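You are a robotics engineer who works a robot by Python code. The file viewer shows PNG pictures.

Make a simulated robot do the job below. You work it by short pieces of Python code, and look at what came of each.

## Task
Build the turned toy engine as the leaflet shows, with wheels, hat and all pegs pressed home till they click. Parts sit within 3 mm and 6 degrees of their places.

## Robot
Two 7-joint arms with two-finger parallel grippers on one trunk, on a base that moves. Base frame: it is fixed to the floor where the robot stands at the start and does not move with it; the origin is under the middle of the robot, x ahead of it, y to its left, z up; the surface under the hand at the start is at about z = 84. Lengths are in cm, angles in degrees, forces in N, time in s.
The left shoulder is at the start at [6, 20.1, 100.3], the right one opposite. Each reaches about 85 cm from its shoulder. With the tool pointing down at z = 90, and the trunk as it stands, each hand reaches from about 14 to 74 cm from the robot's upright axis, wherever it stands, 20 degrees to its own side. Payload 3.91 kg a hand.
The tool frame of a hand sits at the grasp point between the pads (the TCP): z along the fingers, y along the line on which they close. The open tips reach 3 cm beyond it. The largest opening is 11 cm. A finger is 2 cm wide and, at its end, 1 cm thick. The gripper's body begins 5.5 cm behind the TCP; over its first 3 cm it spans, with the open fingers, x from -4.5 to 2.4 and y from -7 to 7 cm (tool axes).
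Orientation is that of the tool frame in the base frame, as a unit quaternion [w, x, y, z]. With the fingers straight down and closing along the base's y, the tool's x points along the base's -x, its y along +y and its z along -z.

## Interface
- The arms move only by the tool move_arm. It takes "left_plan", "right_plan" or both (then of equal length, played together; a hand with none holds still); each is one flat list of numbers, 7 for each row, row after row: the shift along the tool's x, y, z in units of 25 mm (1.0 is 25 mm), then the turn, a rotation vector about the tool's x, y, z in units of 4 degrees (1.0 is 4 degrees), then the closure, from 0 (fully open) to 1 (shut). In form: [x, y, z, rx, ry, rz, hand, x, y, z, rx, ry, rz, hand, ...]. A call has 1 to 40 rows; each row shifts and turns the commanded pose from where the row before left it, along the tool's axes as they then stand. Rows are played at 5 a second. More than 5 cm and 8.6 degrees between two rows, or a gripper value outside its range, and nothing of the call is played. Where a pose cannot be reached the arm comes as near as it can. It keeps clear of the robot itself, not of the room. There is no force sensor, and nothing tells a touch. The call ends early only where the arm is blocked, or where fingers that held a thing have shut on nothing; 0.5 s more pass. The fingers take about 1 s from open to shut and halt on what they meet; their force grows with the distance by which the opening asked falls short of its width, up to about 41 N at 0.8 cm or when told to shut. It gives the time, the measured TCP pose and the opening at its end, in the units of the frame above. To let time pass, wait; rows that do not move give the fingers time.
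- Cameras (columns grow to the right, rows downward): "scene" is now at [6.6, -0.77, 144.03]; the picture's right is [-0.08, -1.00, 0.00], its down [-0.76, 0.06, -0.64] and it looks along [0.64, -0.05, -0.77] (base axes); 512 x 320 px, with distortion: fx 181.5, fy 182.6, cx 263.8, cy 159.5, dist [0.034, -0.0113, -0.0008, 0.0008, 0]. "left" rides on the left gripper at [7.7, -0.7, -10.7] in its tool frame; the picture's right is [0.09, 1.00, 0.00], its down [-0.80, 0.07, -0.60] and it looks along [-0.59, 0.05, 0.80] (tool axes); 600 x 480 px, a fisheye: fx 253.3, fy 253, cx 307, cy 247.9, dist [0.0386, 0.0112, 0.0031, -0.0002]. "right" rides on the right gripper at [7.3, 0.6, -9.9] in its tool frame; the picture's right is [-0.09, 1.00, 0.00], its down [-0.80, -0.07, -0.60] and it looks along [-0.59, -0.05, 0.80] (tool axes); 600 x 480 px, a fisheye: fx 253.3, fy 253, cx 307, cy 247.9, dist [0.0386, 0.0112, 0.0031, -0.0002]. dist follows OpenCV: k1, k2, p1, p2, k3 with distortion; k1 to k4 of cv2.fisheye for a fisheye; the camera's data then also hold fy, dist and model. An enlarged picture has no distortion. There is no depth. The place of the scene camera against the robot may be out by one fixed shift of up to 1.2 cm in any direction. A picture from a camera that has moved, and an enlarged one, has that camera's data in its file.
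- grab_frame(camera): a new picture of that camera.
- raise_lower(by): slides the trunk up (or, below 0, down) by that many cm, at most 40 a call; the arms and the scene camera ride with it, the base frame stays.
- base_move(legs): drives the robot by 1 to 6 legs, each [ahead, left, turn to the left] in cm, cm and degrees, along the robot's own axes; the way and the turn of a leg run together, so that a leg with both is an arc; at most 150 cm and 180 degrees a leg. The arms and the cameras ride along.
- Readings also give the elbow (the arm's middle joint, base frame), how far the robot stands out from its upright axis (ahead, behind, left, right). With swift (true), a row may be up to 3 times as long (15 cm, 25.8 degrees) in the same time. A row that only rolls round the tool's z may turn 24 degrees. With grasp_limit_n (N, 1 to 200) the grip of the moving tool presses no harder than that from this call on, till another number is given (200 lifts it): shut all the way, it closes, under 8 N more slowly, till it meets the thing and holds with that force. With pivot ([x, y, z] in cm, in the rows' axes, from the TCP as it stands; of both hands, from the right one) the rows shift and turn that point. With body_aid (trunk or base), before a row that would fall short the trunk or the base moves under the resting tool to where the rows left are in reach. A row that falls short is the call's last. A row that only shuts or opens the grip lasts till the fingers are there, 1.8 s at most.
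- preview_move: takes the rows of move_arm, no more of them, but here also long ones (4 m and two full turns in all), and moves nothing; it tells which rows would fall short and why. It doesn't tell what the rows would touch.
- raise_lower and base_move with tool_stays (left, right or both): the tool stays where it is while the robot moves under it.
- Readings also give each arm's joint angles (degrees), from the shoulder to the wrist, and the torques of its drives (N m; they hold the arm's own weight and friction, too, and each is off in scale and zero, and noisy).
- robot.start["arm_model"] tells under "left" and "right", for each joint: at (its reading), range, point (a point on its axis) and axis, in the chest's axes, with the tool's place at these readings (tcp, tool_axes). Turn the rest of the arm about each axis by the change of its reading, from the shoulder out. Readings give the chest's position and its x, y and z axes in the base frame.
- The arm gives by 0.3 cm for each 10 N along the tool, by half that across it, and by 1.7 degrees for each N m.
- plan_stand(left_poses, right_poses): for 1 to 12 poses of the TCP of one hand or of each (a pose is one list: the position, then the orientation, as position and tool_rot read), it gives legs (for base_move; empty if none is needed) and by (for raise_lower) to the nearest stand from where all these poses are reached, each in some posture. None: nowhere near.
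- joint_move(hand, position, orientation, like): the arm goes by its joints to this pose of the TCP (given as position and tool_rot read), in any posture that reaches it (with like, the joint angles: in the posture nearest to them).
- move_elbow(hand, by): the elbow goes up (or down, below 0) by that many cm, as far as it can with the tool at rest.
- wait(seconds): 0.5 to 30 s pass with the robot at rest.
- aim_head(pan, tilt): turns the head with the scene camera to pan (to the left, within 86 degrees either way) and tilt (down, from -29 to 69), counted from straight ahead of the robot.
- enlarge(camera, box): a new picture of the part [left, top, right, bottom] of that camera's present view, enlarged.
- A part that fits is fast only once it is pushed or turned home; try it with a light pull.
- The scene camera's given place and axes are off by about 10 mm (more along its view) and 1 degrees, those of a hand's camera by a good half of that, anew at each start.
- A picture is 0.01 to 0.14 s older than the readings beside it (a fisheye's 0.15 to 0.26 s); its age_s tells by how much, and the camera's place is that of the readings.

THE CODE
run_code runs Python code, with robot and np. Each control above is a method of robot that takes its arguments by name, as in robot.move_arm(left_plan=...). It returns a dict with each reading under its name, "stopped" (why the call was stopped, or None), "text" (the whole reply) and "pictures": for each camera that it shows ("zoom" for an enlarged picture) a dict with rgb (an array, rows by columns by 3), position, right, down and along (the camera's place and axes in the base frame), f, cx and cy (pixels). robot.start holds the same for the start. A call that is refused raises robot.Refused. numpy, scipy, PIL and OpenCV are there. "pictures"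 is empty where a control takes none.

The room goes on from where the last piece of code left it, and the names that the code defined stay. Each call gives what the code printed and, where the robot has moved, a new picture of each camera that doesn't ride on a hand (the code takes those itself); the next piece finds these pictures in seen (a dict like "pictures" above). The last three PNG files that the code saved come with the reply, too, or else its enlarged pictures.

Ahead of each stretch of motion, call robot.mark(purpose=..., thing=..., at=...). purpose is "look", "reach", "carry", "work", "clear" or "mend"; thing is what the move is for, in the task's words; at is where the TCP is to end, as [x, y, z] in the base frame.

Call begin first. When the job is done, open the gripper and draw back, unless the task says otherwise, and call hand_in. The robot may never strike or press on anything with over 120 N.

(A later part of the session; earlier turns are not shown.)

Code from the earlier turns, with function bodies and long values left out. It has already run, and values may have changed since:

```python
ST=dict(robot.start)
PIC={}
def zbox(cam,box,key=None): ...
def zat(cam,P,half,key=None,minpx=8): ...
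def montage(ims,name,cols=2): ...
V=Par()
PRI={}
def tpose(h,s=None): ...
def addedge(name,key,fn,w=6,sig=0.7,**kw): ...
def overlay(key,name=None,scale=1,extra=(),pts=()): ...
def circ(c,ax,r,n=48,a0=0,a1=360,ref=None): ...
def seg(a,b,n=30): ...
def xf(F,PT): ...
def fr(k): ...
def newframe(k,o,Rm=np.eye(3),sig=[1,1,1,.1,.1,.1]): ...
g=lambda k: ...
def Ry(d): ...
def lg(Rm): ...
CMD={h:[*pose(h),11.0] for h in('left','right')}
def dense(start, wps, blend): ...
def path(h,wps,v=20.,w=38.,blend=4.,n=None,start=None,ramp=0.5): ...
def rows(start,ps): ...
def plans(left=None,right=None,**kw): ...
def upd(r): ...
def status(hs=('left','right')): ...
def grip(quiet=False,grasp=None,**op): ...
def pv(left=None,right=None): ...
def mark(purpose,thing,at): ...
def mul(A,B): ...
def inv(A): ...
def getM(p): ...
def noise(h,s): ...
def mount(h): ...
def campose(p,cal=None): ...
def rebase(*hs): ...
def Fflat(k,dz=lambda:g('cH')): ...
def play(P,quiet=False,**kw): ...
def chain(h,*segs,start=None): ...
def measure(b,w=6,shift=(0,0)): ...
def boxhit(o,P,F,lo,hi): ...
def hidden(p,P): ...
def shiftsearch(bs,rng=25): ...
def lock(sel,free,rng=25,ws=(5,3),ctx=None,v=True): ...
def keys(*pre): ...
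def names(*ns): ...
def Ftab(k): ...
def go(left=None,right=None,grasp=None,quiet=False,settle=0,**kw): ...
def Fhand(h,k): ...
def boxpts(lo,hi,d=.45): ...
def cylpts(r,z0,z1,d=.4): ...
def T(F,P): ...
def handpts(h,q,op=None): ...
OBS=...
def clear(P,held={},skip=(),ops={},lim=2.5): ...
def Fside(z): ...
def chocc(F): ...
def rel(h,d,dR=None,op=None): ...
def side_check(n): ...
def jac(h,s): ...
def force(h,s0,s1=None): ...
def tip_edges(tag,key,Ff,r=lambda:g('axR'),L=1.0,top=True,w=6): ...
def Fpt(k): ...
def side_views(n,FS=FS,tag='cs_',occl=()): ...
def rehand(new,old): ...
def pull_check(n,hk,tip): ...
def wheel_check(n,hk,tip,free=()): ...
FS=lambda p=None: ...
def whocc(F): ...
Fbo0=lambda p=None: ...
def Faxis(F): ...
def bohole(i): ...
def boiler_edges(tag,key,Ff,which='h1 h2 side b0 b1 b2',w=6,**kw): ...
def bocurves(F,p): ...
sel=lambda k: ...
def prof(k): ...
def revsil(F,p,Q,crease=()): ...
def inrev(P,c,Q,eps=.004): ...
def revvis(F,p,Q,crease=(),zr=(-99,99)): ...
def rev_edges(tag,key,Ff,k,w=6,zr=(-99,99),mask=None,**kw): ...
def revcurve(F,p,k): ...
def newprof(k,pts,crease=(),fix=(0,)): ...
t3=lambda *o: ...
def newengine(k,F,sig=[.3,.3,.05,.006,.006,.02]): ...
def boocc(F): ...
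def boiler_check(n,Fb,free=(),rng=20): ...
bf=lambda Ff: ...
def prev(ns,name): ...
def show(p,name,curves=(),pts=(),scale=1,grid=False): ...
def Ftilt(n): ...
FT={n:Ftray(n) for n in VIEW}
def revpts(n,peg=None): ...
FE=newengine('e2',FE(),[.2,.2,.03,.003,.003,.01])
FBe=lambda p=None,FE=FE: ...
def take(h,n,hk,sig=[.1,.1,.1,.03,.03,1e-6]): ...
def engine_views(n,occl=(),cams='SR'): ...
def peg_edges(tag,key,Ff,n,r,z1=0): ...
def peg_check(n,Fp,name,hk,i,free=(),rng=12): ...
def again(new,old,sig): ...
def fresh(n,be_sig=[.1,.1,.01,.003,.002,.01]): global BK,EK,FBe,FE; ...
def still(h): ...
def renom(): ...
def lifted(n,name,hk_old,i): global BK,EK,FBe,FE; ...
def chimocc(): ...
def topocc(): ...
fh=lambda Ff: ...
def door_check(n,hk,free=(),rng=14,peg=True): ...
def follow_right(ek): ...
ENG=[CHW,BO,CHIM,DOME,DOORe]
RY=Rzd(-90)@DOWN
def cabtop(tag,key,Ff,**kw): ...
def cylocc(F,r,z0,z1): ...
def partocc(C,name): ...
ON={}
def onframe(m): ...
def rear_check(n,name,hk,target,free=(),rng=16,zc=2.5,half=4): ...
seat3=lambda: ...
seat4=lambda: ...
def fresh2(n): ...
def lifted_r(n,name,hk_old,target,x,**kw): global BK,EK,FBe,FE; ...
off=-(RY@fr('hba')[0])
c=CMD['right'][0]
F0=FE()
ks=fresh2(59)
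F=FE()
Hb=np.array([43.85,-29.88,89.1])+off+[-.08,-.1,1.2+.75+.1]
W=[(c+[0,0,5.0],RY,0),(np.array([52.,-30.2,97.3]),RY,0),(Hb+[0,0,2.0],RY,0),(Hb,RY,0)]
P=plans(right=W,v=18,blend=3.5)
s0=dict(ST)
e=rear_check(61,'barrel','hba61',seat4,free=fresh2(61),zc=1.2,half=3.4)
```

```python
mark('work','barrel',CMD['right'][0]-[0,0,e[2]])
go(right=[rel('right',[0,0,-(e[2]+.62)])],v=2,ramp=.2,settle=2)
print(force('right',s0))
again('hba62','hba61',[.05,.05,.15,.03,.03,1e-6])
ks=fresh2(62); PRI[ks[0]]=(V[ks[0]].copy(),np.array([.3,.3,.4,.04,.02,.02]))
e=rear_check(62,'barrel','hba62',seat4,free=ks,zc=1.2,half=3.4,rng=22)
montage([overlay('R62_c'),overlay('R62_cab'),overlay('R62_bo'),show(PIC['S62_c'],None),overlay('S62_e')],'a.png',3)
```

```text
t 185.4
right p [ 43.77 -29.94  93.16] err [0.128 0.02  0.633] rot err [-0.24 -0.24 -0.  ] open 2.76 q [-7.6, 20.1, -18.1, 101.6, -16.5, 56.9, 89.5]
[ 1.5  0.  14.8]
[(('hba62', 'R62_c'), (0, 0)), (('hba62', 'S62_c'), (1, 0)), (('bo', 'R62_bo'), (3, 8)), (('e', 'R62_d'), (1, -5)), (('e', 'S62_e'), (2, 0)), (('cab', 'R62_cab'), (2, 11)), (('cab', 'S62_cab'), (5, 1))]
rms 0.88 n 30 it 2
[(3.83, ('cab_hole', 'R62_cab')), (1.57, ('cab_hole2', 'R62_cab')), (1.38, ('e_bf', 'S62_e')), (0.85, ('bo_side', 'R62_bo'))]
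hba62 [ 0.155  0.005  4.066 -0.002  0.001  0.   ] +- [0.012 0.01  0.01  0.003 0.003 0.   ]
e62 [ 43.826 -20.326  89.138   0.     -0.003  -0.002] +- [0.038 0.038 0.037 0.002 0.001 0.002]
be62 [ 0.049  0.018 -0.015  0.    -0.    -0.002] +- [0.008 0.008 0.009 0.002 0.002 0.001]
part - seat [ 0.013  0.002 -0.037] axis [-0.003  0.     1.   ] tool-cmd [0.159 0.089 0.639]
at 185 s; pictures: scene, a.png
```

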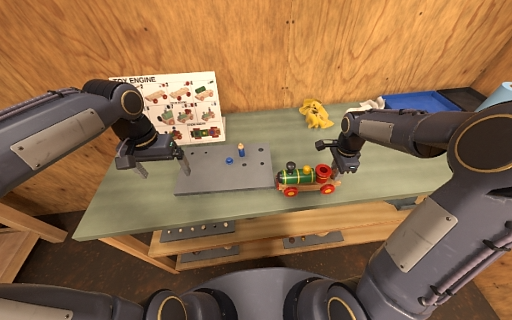

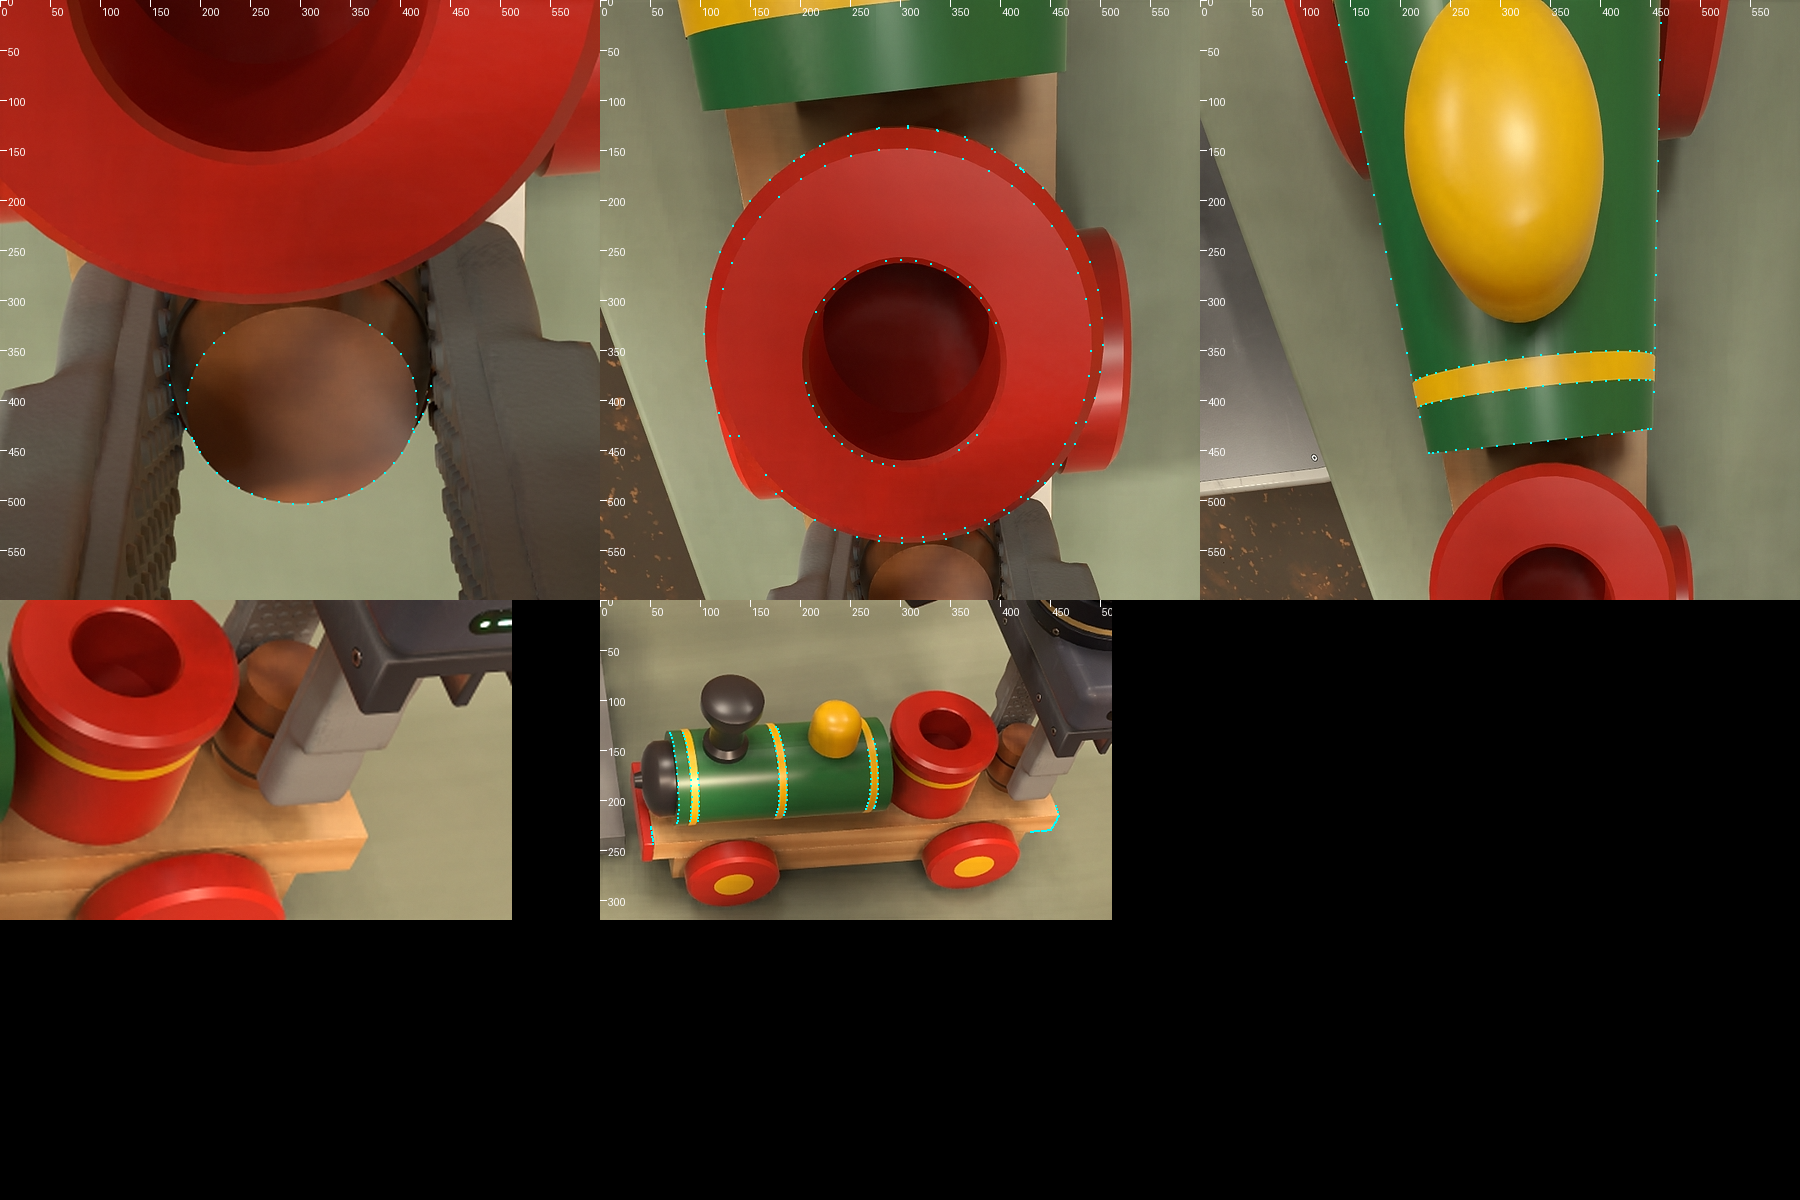

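```python
mark('work','barrel',CMD['right'][0]+[0,0,1.15])
go(right=[rel('right',[0,0,1.15])],v=2,ramp=.2,settle=2)
print(force('right',s0))
lifted_r(63,'barrel','hba62',seat4,V['hX'][3],zc=1.2,half=3.4)
montage([overlay('R63_c'),overlay('R63_cab'),overlay('R63_bo'),show(PIC['S63_c'],None),overlay('S63_e')],'a.png',3)
```

```text
t 186.7
right p [ 43.78 -29.91  93.69] err [0.138 0.05  0.013] rot err [-0.16  0.16 -0.  ] open 2.76 q [-8.0, 19.5, -18.1, 101.3, -16.7, 58.0, 89.6]
[ 0.1  1.2 -2.8]
[(('hbarrel63', 'R63_c'), (0, 0)), (('hbarrel63', 'S63_c'), (6, 3)), (('bo', 'R63_bo'), (-1, 4)), (('e', 'R63_d'), (-1, 4)), (('e', 'S63_e'), (3, 2)), (('cab', 'R63_cab'), (-3, 5)), (('cab', 'S63_cab'), (9, 3))]
rms 0.96 n 30 it 5
[(3.46, ('cab_hole', 'R63_cab')), (2.0, ('cab_hole2', 'R63_cab')), (1.38, ('e_bf', 'S63_e')), (1.09, ('e_tB', 'S63_e'))]
hbarrel63 [ 0.142 -0.002  4.071  0.001 -0.002  0.   ] +- [0.011 0.011 0.01  0.003 0.002 0.   ]
e63 [ 43.777 -20.387  89.31   -0.026  -0.004  -0.004] +- [0.038 0.038 0.037 0.002 0.001 0.002]
be63 [ 0.052  0.02  -0.017 -0.    -0.001 -0.003] +- [0.008 0.008 0.009 0.002 0.002 0.001]
part - seat [ 0.008 -0.015 -0.02 ] axis [0.005 0.002 1.   ] tool-cmd [ 0.116  0.023 -0.072]
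hand rose 0.5300000000000011 axles rose [array([-0.04, -0.06, -0.  ]), array([-0.06, -0.06,  0.35])]
at 187 s; pictures: scene, a.png
```

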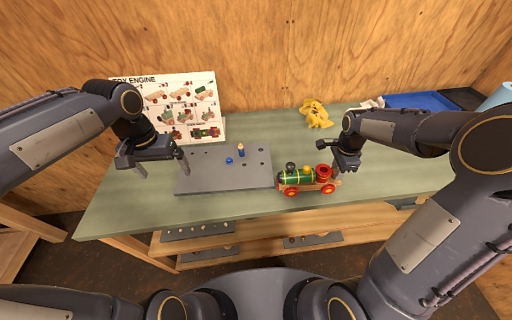

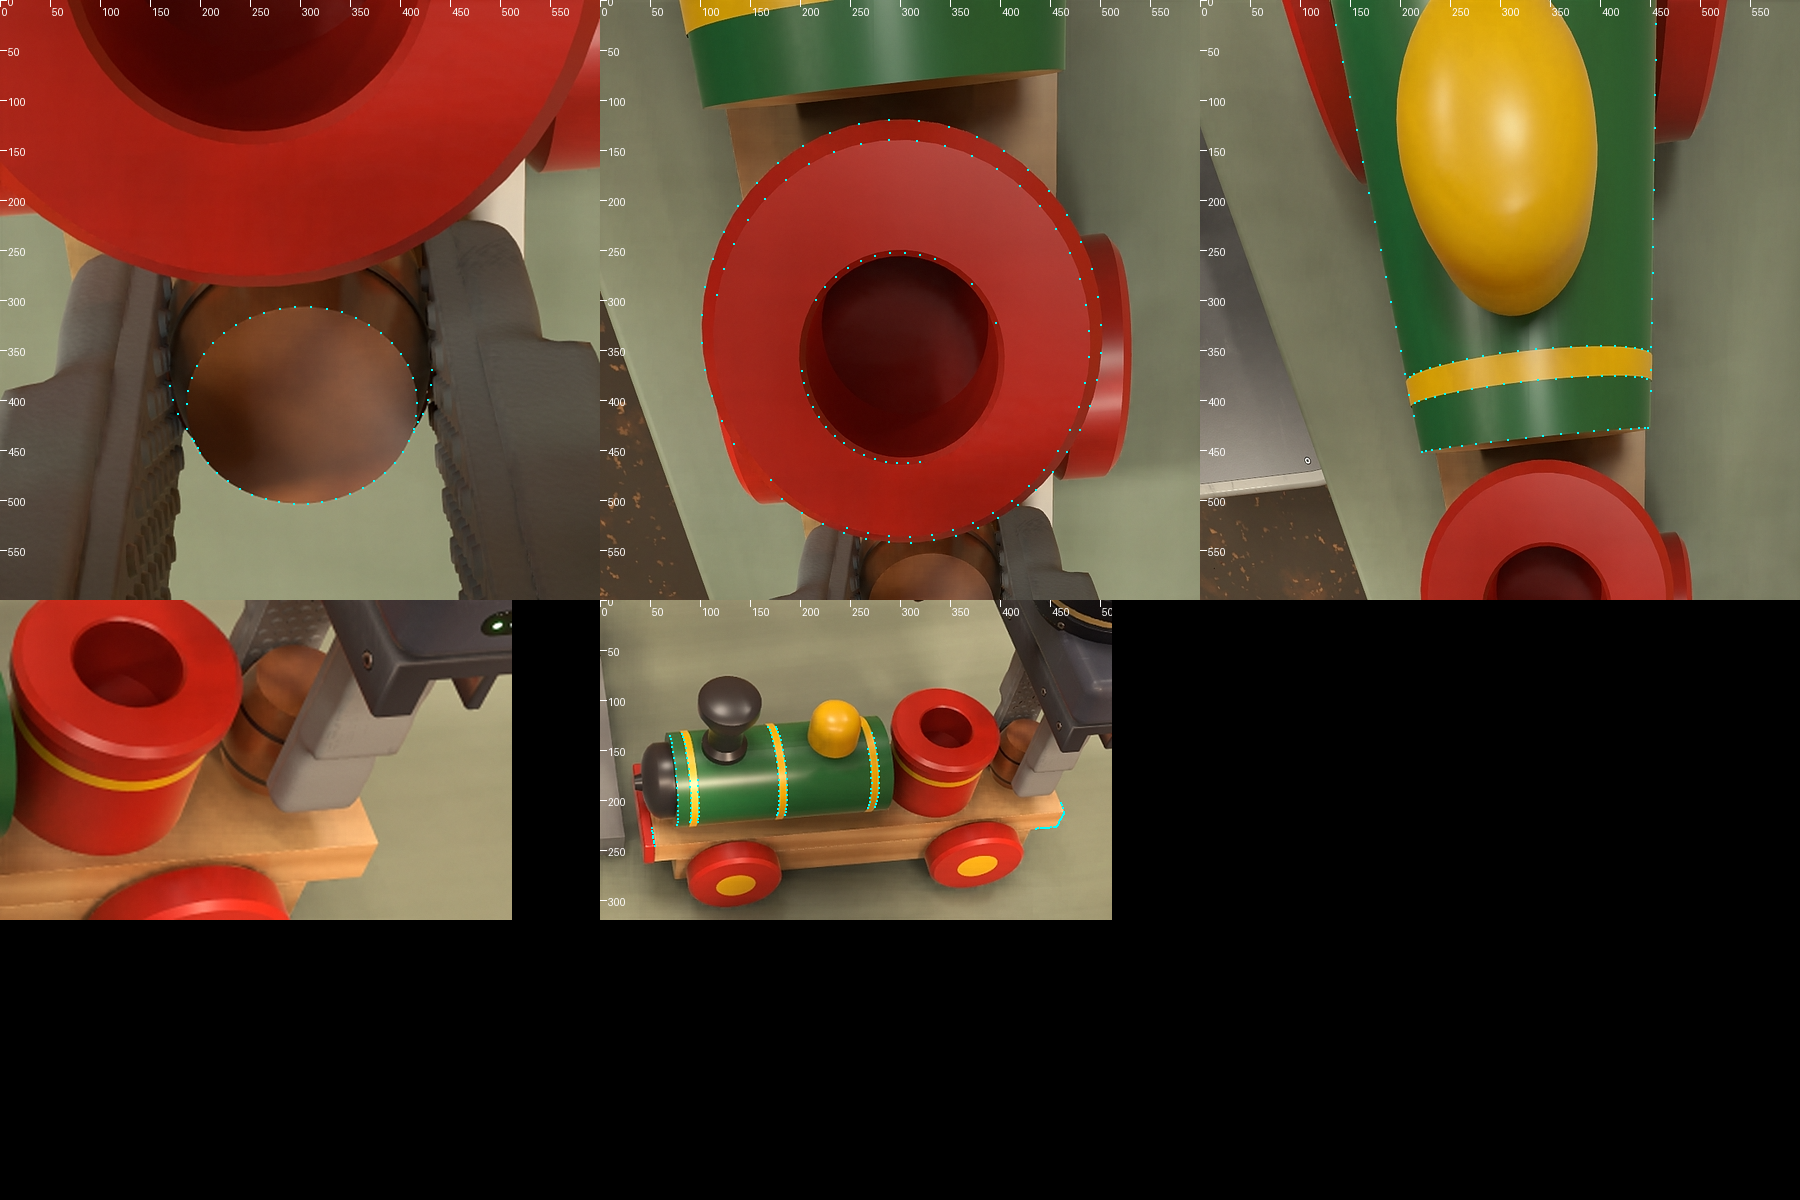

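```python
ims=[]
Fc=onframe('cab')()
for k in('R62_cab','S62_cab'):
    p=dict(PIC[k]); p['rgb']=np.clip(255*(p['rgb']/90.)**.9,0,255).astype(np.uint8)
    ims.append(show(p,None,curves=[T(Fc,circ([0,0,z],[0,0,1],1.3,30)[0]) for z in(2.8,)],scale=1))
    ims.append(show(p,None))
montage(ims,'a.png',2)
```

```text
at 187 s; pictures: a.png
```

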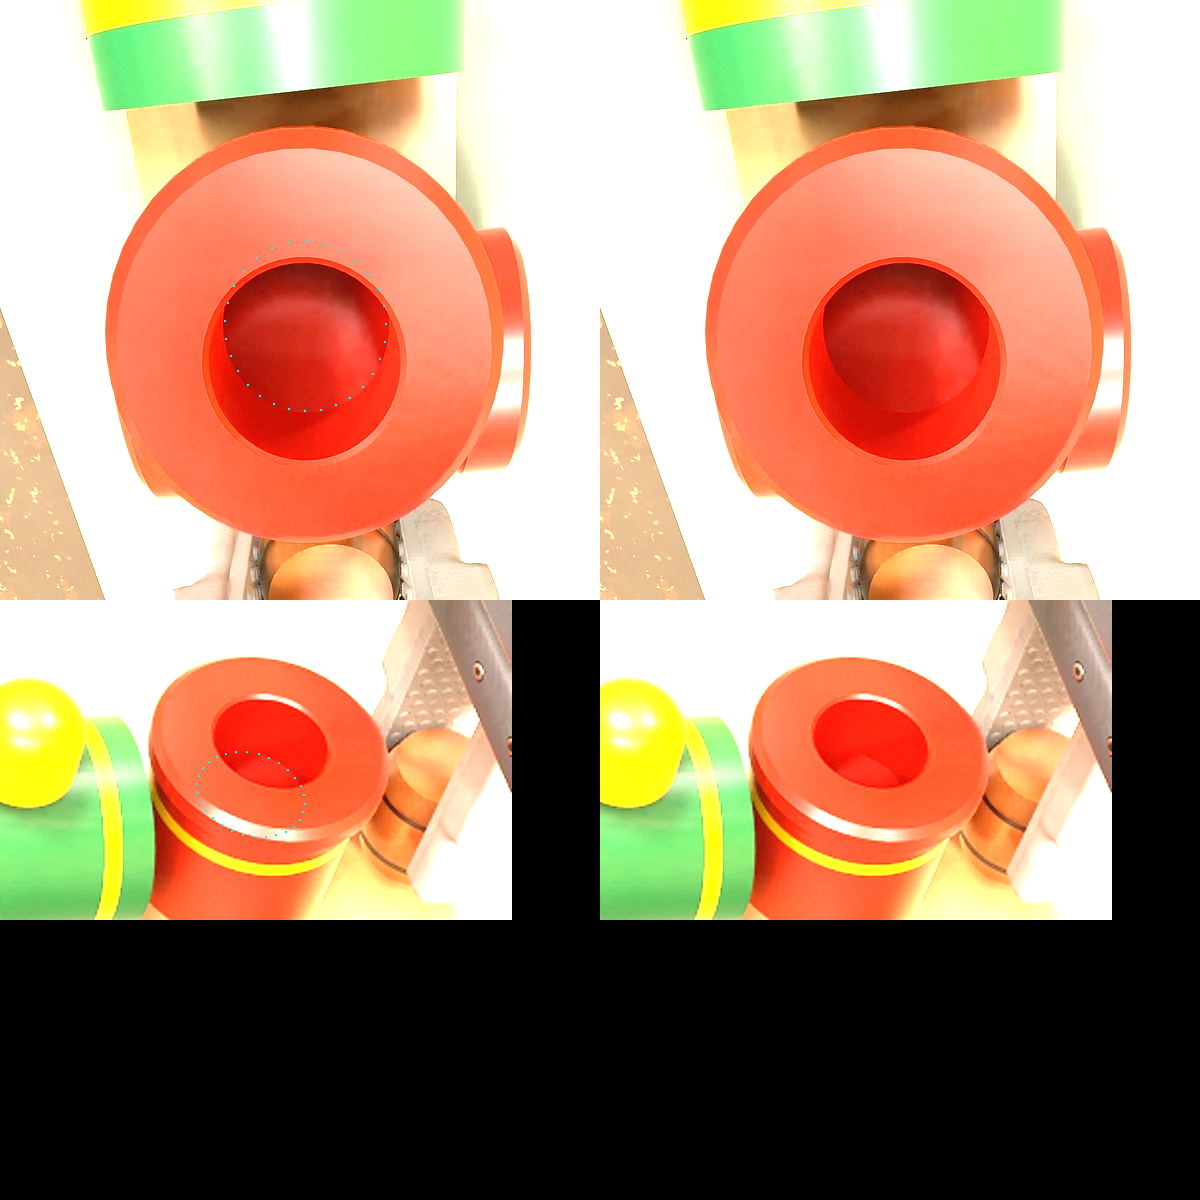

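```python
mark('clear','barrel',CMD['right'][0]+[0,0,-.52])
go(right=[rel('right',[0,0,-.52])],v=2,ramp=.2)
grip(right=4.8)
newframe('onBa',[V['hX'][3],0,0.0],np.eye(3),[.03,.03,.05,.003,.003,1e-6]); ON['barrel']='onBa'
ENG.append(revpts('barrel')+[V['hX'][3],0,0]); OBS['engine']=T(FE(),np.vstack(ENG))
pd=FT['driver']()[0]
a=zbox('scene',[150,100,230,150]); b=zat('scene',pd+[-1,2,3],5.5)
montage([show(a,None,scale=2),show(b,None,scale=2)],'a.png',1)
c=CMD['right'][0]; Gd=pd+[-.05,-.08,5.75]
W=[(c+[0,0,5.2],RY,4.8),(np.array([54.,-25.,101.5]),RY,4.8),(Gd+[0,0,9.5],RY,4.8),(Gd+[0,0,3.6],RY,4.8)]
P=plans(right=W,v=20,blend=4); clear(P); pv(right=W)
for q in P['right']: print(q[0].round(1))
```

```text
t 188.4
right p [ 43.77 -29.9   93.29] err [0.128 0.06  0.133] rot err [-0.    0.16 -0.16] open 2.76 q [-7.8, 20.0, -18.1, 101.5, -16.4, 57.4, 89.6]
t 189.2
right p [ 43.66 -29.81  93.2 ] err [0.018 0.15  0.043] rot err [ 0.08  0.24 -0.16] open 4.79 q [-7.8, 20.0, -18.1, 101.6, -16.4, 57.4, 89.6]
rows 16 near: {('right', 'engine'): (0.74, 0), ('right', 'driver'): (1.3, 15)}
every row is in reach
[ 43.6 -30.   93.9]
[ 43.7 -30.   96. ]
[ 45.4 -29.1  98.7]
[ 48.6 -27.6  99.9]
[ 51.9 -25.9 100.8]
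[ 54.2 -23.  101.4]
[ 55.3 -19.4 101.4]
[ 56.1 -15.7 101.4]
[ 56.9 -12.  101.4]
[ 57.7  -8.3 101.3]
[ 58.6  -4.7 101.3]
[ 59.4  -1.  101.2]
[ 60.2   2.7 100.9]
[60.6  4.4 98.1]
[60.6  4.4 96. ]
[60.6  4.4 95.3]
at 189 s; pictures: scene, a.png
```

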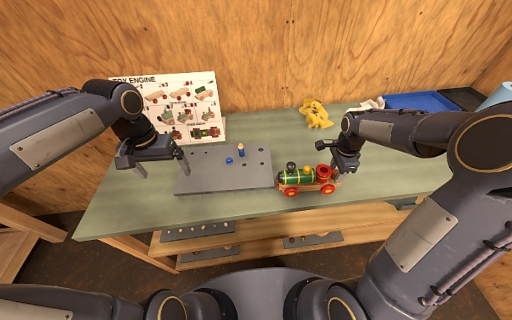

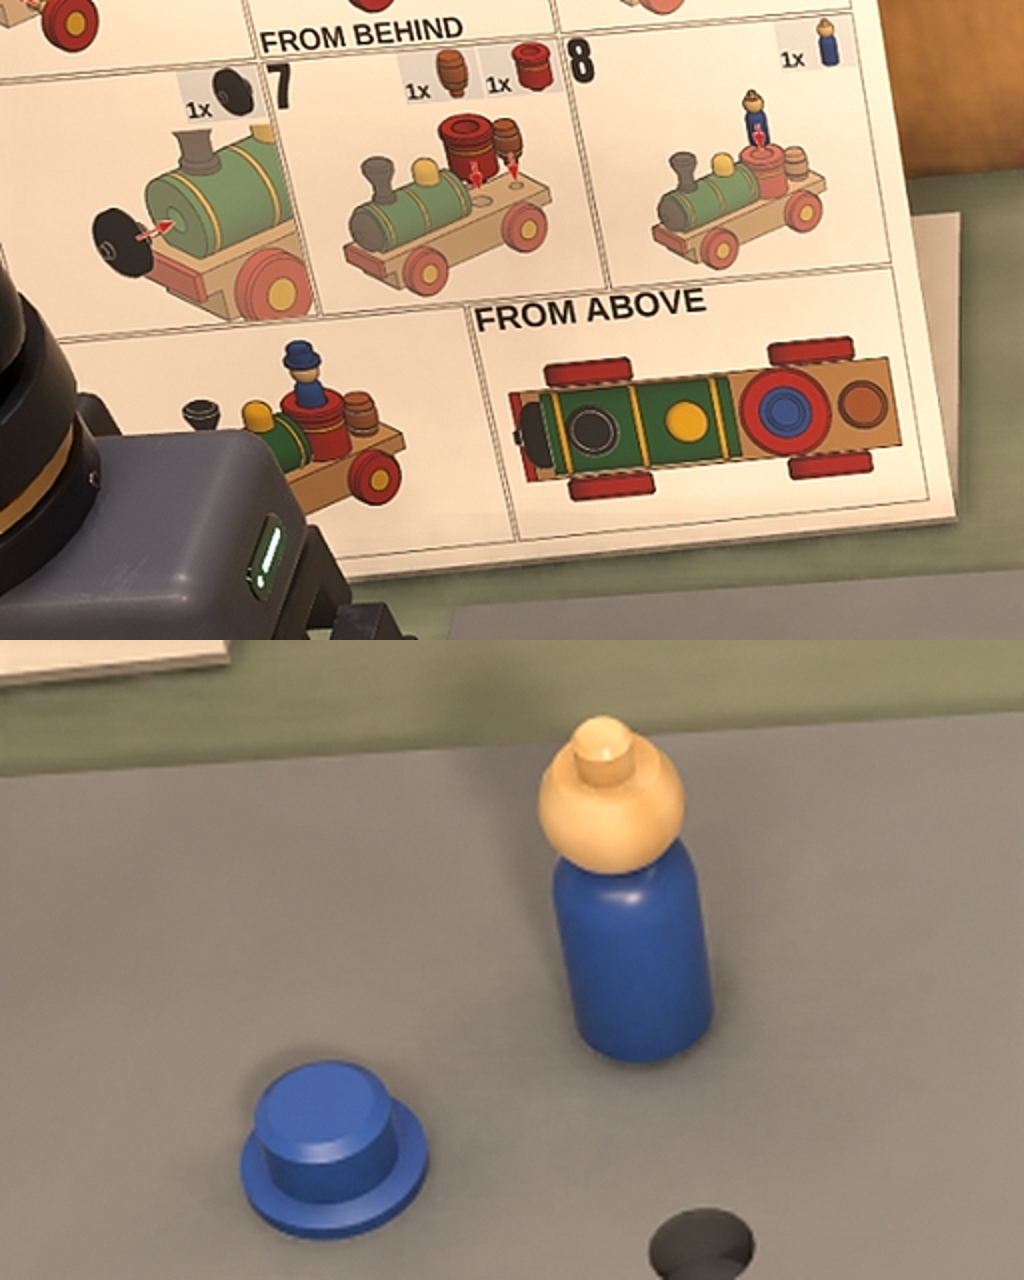

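```python
mark('reach','driver',Gd)
play({'right':P['right']+[P['right'][-1]]*2})
ph=FT['hat']()[0]
zat('right',pd+[0,0,3.5],4.2,'R64_d'); rev_edges('dr_','R64_d',FT['driver'],'driver')
zat('right',ph+[0,0,.8],3,'R64_h'); rev_edges('ha_','R64_h',FT['hat'],'hat')
renom(); lock(keys('R64'),names(),rng=20)
print(tpose('right')[0]-CMD['right'][0], tpose('right')[0]-pd, tpose('right')[1].round(3))
montage([overlay('R64_d'),overlay('R64_h')],'a.png',2)
```

```text
t 193.7
right p [60.52  4.65 95.51] err [-0.052  0.275  0.229] rot err [-0.08  0.08 -0.16] open 4.79 q [-30.5, 67.0, -9.4, 36.0, -9.3, 86.4, 117.5]
[(('dr', 'R64_d'), (2, 8)), (('ha', 'R64_h'), (-1, 0))]
rms 0.95 n 6 it 2
[(0.53, ('dr_rev', 'R64_d')), (0.32, ('ha_rev', 'R64_h'))]
[-0.063  0.249 -0.03 ] [-0.113  0.169  9.32 ] [[ 0.001  1.    -0.003]
 [ 1.    -0.001 -0.002]
 [-0.002 -0.003 -1.   ]]
at 194 s; pictures: scene, a.png
```

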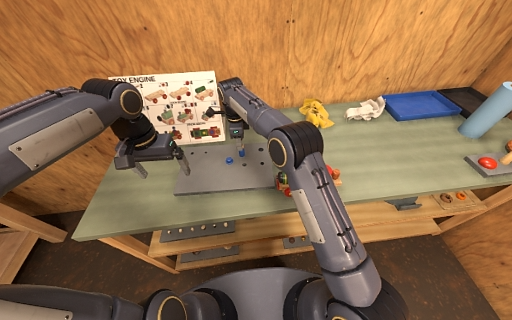

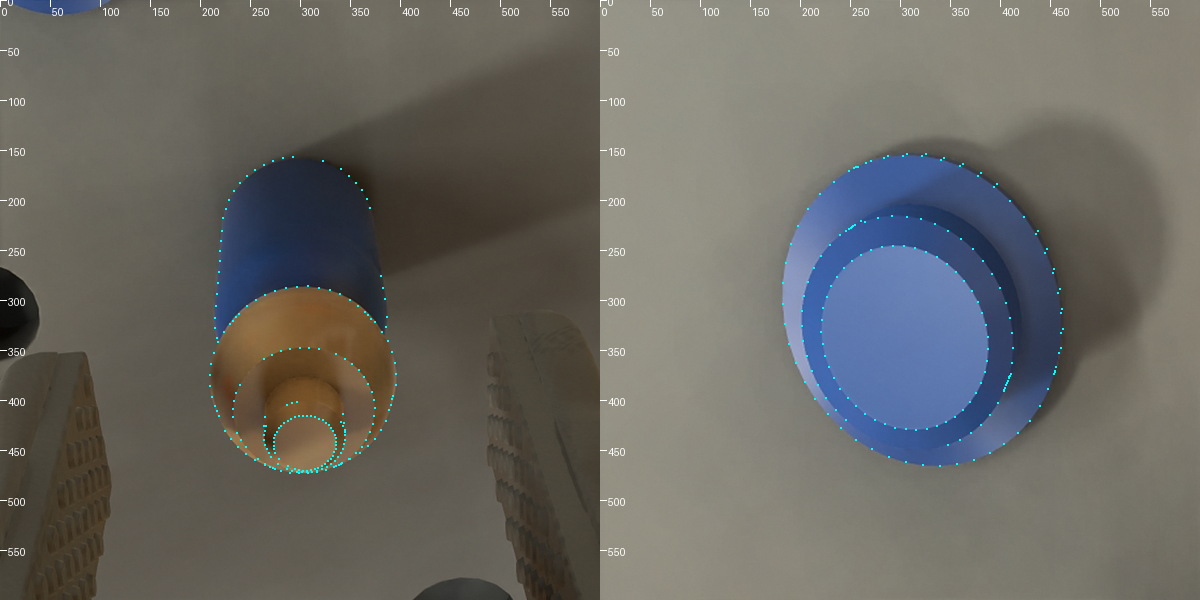

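```python
print({k:ST[k] for k in ST if 'elbow' in k or 'chest' in k})
```

```text
{'left_elbow': [9.93, 32.88, 131.1], 'right_elbow': [32.52, -9.46, 118.02], 'chest position': [0.23, 0.17, 100.24], 'chest axes': [[1.0, 0.0, -0.0021], [0.0, 1.0, -0.0009], [0.0021, 0.0009, 1.0]]}
at 194 s; pictures: none, as the robot has not moved
```

```python
Gd=pd+[.04,-.22,5.72]
mark('reach','driver',Gd)
go(right=[(Gd,RY,4.0)],v=9,ramp=.3,settle=2)
zat('right',pd+[0,0,3.5],4.2,'R65_d'); rev_edges('dr_','R65_d',FT['driver'],'driver')
zat('right',ph+[0,0,.8],3,'R65_h'); rev_edges('ha_','R65_h',FT['hat'],'hat')
renom(); lock(keys('R65'),names(),rng=20)
d=tpose('right')[0]-pd; print(tpose('right')[0]-CMD['right'][0], d)
ims=[overlay('R65_d'),overlay('R65_h')]
if abs(d[0])<.15 and abs(d[1])<.25:
    grip(right=0)
    zat('right',pd+[0,0,3.5],4.2,'R66_d')
    zat('right',ph+[0,0,.8],3,'R66_h'); rev_edges('ha_','R66_h',FT['hat'],'hat'); rev_edges('dr_','R66_d',FT['driver'],'driver')
    renom(); lock(keys('R66'),names(),rng=20); print(tpose('right')[0]-pd)
    ims+=[overlay('R66_d'),overlay('R66_h')]
montage(ims,'a.png',2)
```

```text
t 194.9
right p [60.61  4.25 91.53] err [-0.052  0.015 -0.121] rot err [-0.24 -0.08  0.08] open 4.07 q [-29.8, 67.7, -9.8, 41.3, -9.4, 80.1, 117.7]
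[(('dr', 'R65_d'), (0, -10)), (('ha', 'R65_h'), (2, 0))]
rms 0.93 n 6 it 1
[(0.65, ('dr_rev', 'R65_d')), (0.19, ('ha_rev', 'R65_h'))]
[-0.055  0.031  0.104] [-0.015 -0.189  5.824]
t 195.7
right p [60.61  4.25 91.54] err [-0.052  0.015 -0.111] rot err [-0.32 -0.    0.08] open 2.37 q [-29.8, 67.8, -9.8, 41.1, -9.4, 80.2, 117.7]
[(('ha', 'R66_h'), (0, 3)), (('dr', 'R66_d'), (-1, -3))]
rms 0.93 n 6 it 1
[(0.58, ('dr_rev', 'R66_d')), (0.22, ('ha_rev', 'R66_h'))]
[ 0.001 -0.165  5.733]
at 196 s; pictures: scene, a.png
```

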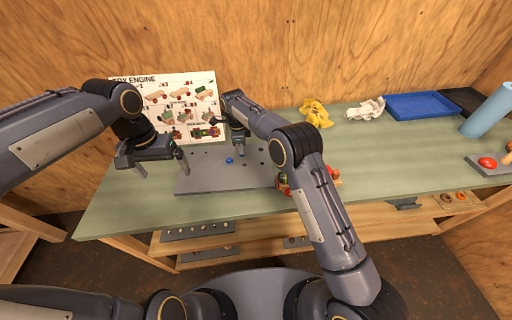

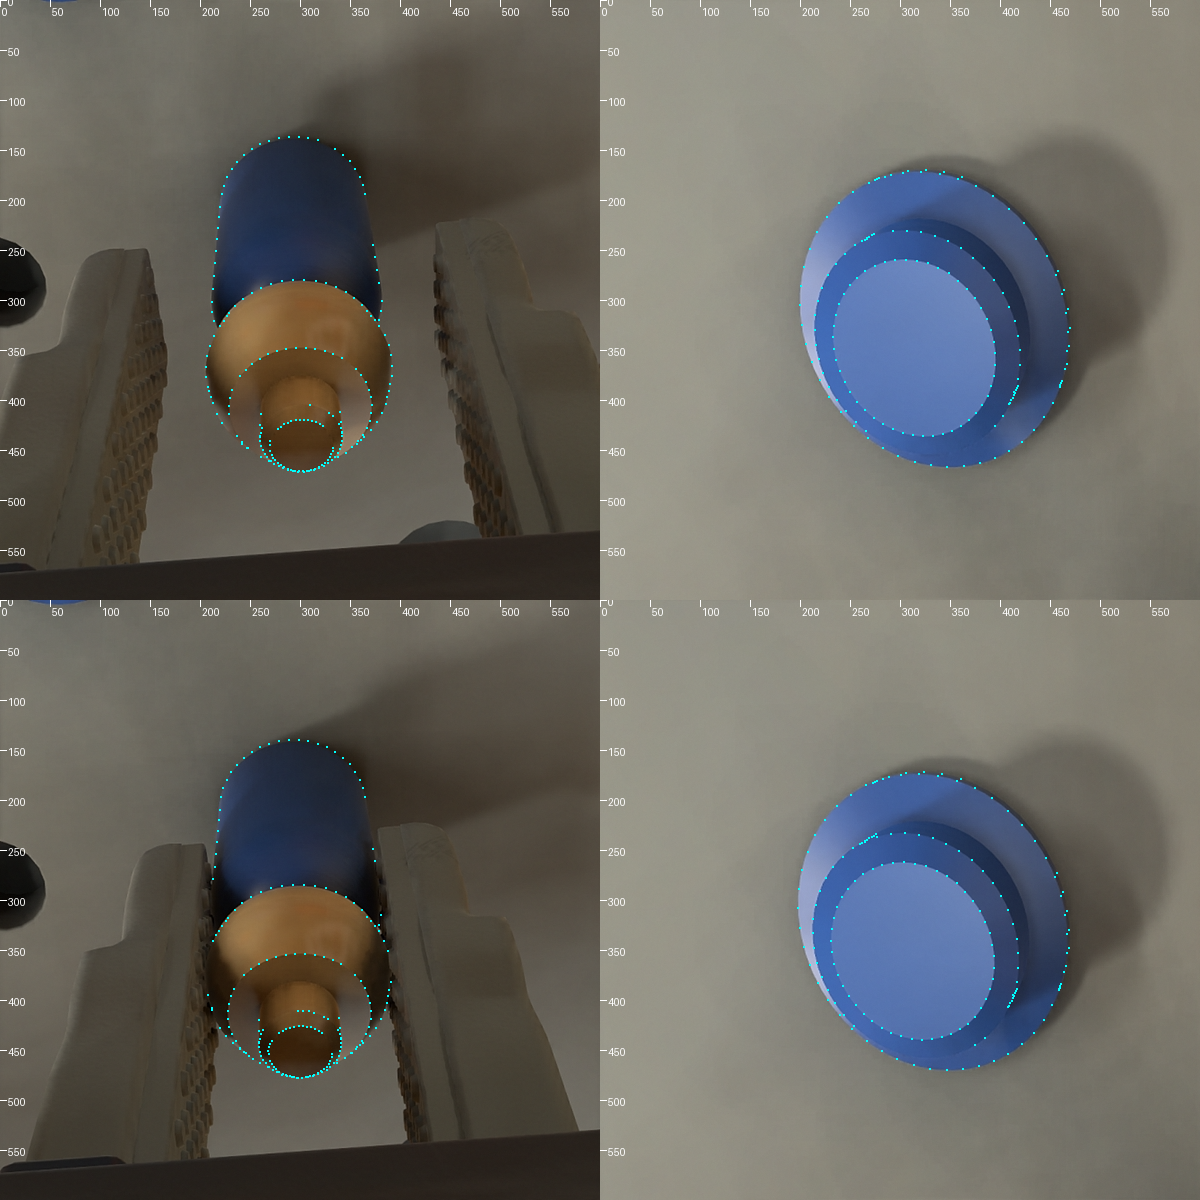

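```python
Fdr=take('right','driver','hdr'); print(fr('hdr')[0])
seatD=lambda:T(onframe('cab')(),[0,0,2.8])
def onframe(m): return lambda p=None,FE=FE:mul(FE(),fr(ON[m]))
off=-(RY@fr('hdr')[0]); c=CMD['right'][0]
Hd=seatD()+off+[-.1,-.1,2.2+.75]
W=[(c+[0,0,5.0],RY,0),(np.array([52.,-22.,102.7]),RY,0),(Hd+[0,0,2.2],RY,0),(Hd,RY,0)]
P=plans(right=W,v=18,blend=3.5); o=clear(P,held={'right':(fr('hdr'),revpts('driver'))})
for q in P['right']: print(q[0].round(1))
if o.get(('right_held','engine'),(9,))[0]>.6 and o.get(('right','engine'),(9,))[0]>1:
    mark('carry','driver',Hd-[0,0,2.95])
    play({'right':P['right']+[P['right'][-1]]*2})
    again('hdr67','hdr',[.05,.05,.05,.03,.03,1e-6])
    e=rear_check(67,'driver','hdr67',seatD,free=fresh2(67),zc=3,half=4.5)
```

```text
[0.189 0.    5.733]
rows 15 near: {('right_held', 'tray'): (0.78, 0), ('right_held', 'engine'): (0.8, 14)}
[60.7  4.2 92.3]
[60.7  4.2 94.3]
[60.1  2.7 96.8]
[59.1 -0.4 97.7]
[58.1 -3.6 98.5]
[57.  -6.8 99.2]
[ 56.  -10.   99.9]
[ 54.9 -13.2 100.7]
[ 53.9 -16.3 101.4]
[ 52.8 -19.5 102.1]
[ 50.7 -22.2 102.6]
[ 47.7 -23.7 102.8]
[ 44.7 -24.8 102.6]
[ 43.7 -25.2 101.3]
[ 43.7 -25.2 100.7]
t 199.9
right p [ 43.77 -25.14 100.76] err [0.062 0.08  0.11 ] rot err [-0.    0.32 -0.  ] open 2.37 q [-16.2, 15.2, -15.1, 96.3, -17.2, 70.6, 97.6]
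[(('hdr67', 'R67_c'), (-1, 2)), (('hdr67', 'S67_c'), (7, 0)), (('bo', 'R67_bo'), (-3, -4)), (('e', 'R67_d'), (-3, 5)), (('e', 'S67_e'), (4, 0)), (('cab', 'R67_cab'), (-4, -6)), (('cab', 'S67_cab'), (8, 2))]
rms 0.91 n 30 it 3
[(3.25, ('cab_hole', 'R67_cab')), (1.43, ('bo_side', 'R67_bo')), (1.03, ('e_bf', 'S67_e')), (1.01, ('hdr67_rev', 'R67_c'))]
hdr67 [ 0.252  0.02   5.629 -0.004 -0.     0.   ] +- [0.009 0.007 0.014 0.001 0.002 0.   ]
e67 [ 43.806 -20.31   89.121  -0.001  -0.001  -0.002] +- [0.039 0.039 0.023 0.001 0.001 0.002]
be67 [ 0.052  0.017 -0.01   0.     0.001 -0.004] +- [0.007 0.01  0.009 0.002 0.002 0.002]
part - seat [-0.004 -0.031  3.092] axis [ 0.002 -0.001  1.   ] tool-cmd [0.083 0.041 0.026]
at 200 s; pictures: scene, a.png
```

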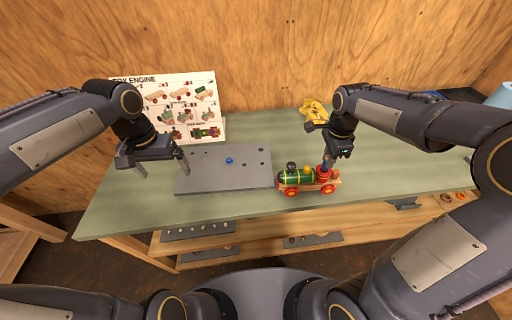

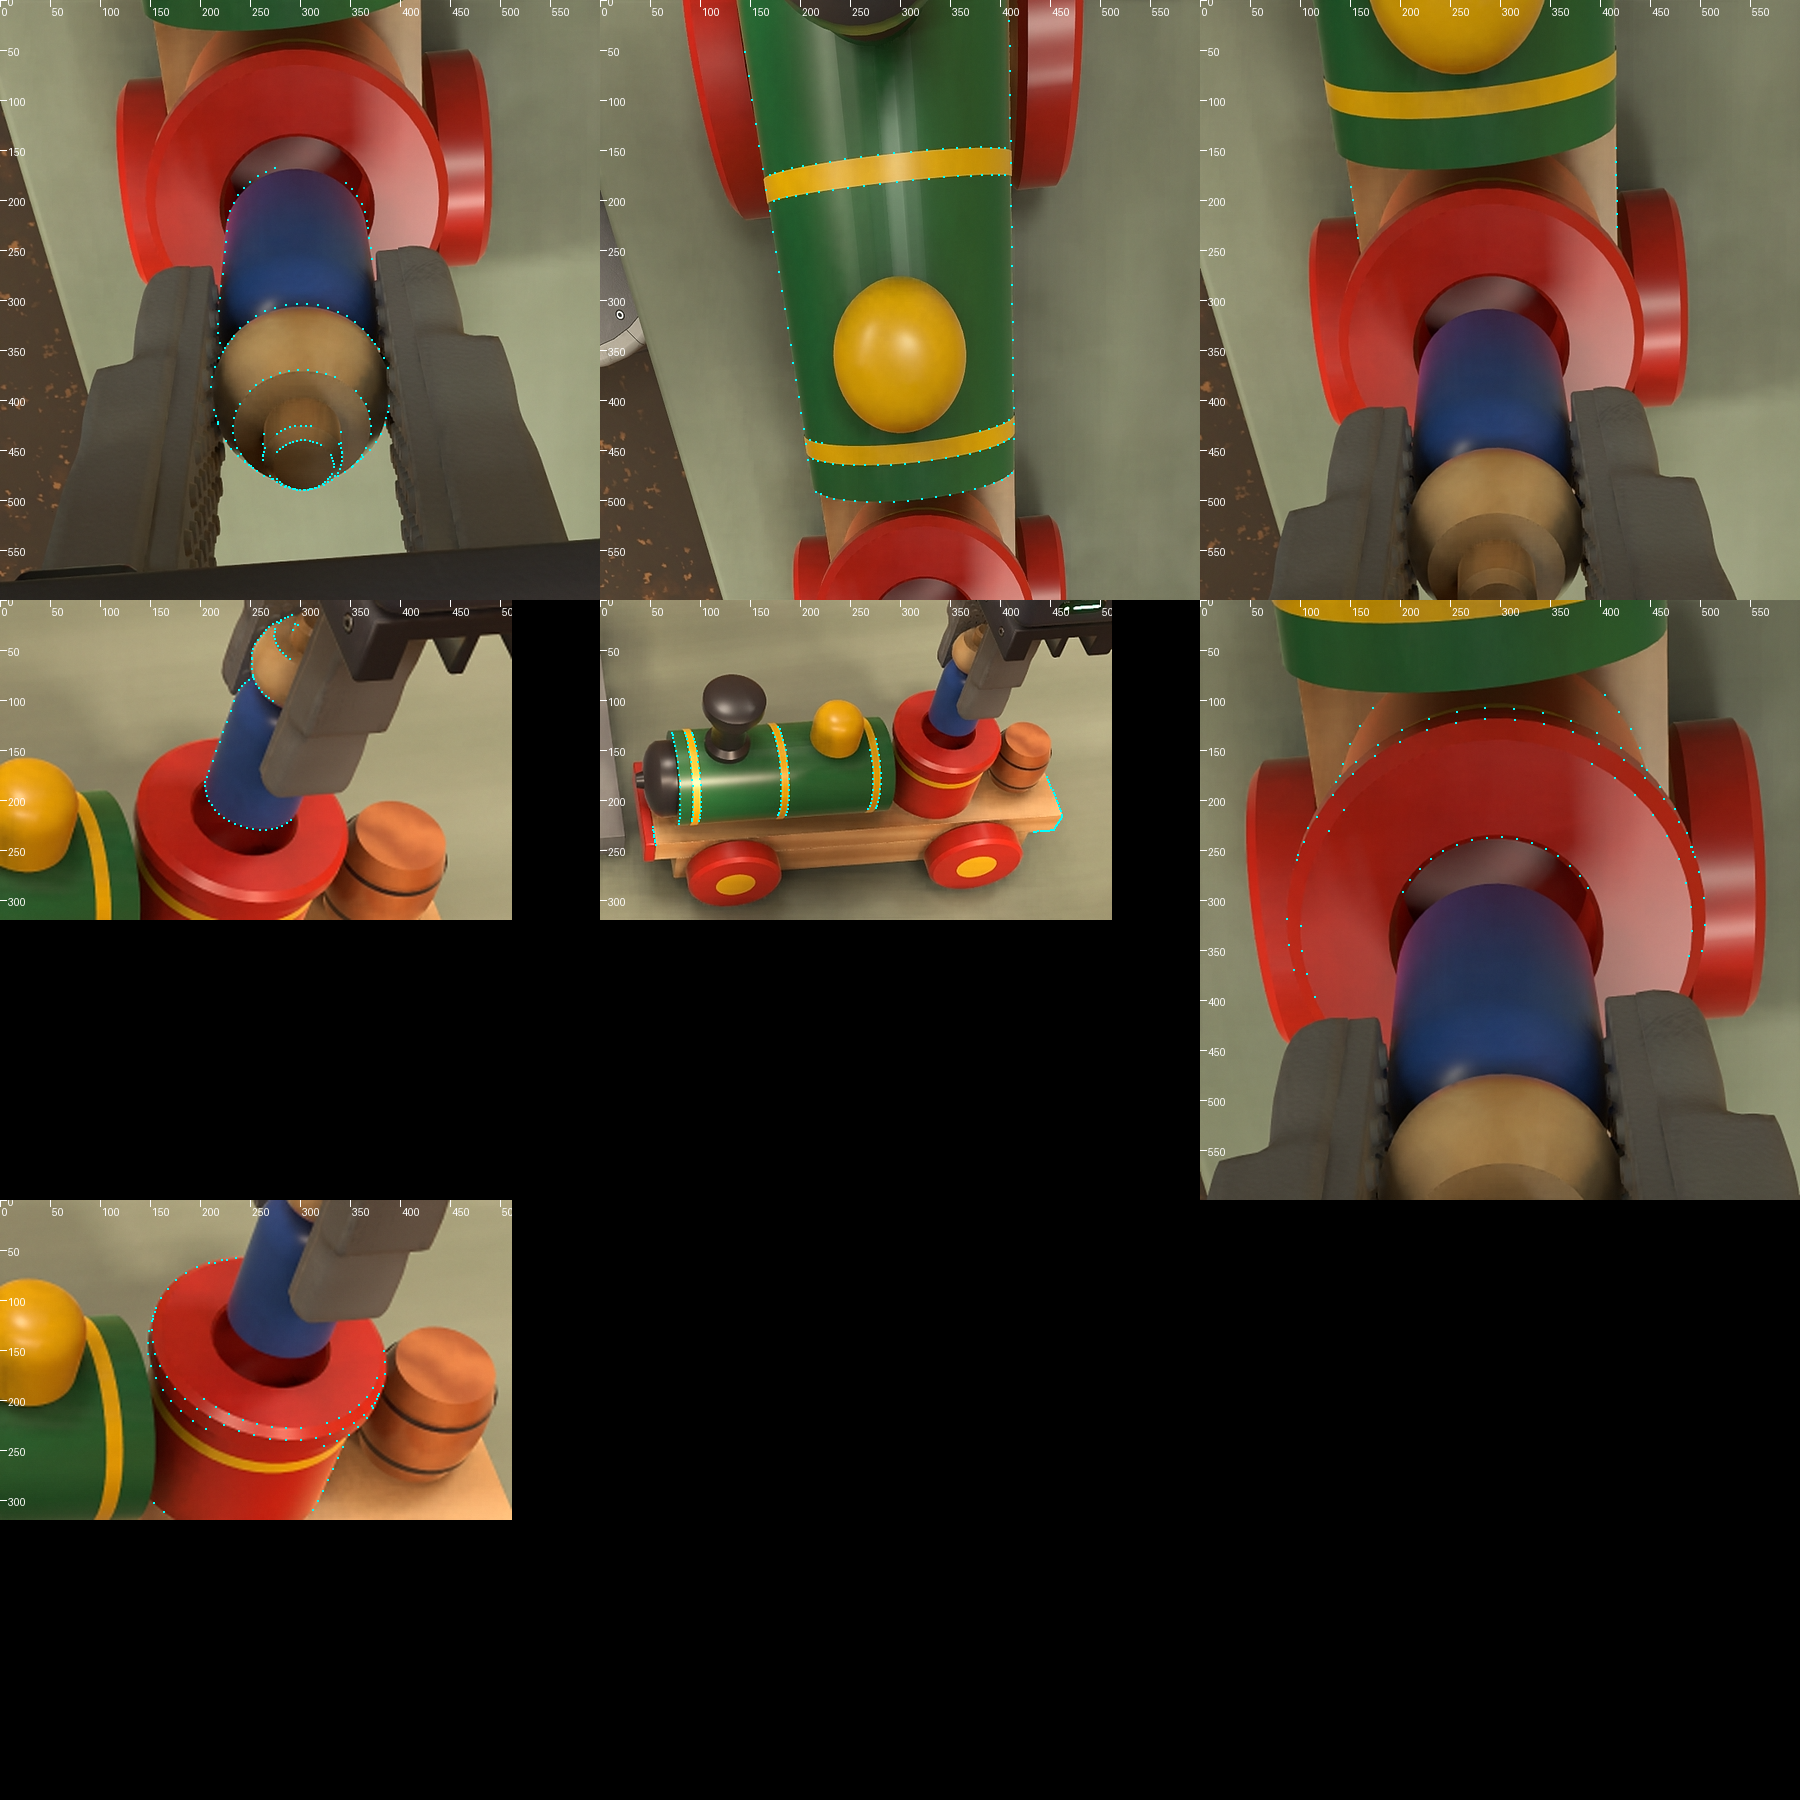

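```python
s0=dict(ST); mark('carry','driver',CMD['right'][0]-e)
go(right=[rel('right',[-e[0],0,-2.3])],v=3,ramp=.2,settle=2)
print(force('right',s0))
again('hdr68','hdr67',[.05,.05,.05,.03,.03,1e-6])
e=rear_check(68,'driver','hdr68',seatD,free=fresh2(68),zc=4,half=4.5)
montage([overlay('R68_c'),overlay('S68_c'),overlay('S68_e')],'a.png',3)
```

```text
t 201.3
right p [ 43.69 -25.03  98.3 ] err [-0.022  0.19  -0.05 ] rot err [-0.    0.32 -0.  ] open 2.37 q [-15.3, 16.8, -15.4, 98.9, -17.2, 66.2, 97.7]
[ 1.7  0.4 -2.3]
[(('hdr68', 'R68_c'), (0, 0)), (('hdr68', 'S68_c'), (7, 0)), (('bo', 'R68_bo'), (-6, 1)), (('e', 'R68_d'), (-5, 12)), (('e', 'S68_e'), (3, 0)), (('cab', 'R68_cab'), (-9, 4)), (('cab', 'S68_cab'), (8, 1))]
rms 0.66 n 30 it 1
[(1.37, ('e_bf', 'S68_e')), (1.07, ('bo_side', 'R68_bo')), (0.65, ('e_boF', 'S68_e')), (0.55, ('hdr68_rev', 'R68_c'))]
hdr68 [ 0.209 -0.015  5.714  0.001  0.002  0.   ] +- [0.015 0.013 0.013 0.002 0.003 0.   ]
e68 [ 43.709 -20.339  89.114  -0.      0.001   0.002] +- [0.038 0.038 0.023 0.001 0.001 0.002]
be68 [ 0.057  0.01   0.     0.     0.    -0.006] +- [0.007 0.01  0.009 0.002 0.002 0.002]
part - seat [-0.021  0.127  0.637] axis [ 0.007 -0.007  1.   ] tool-cmd [ 0.026  0.191 -0.055]
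at 201 s; pictures: scene, a.png
```

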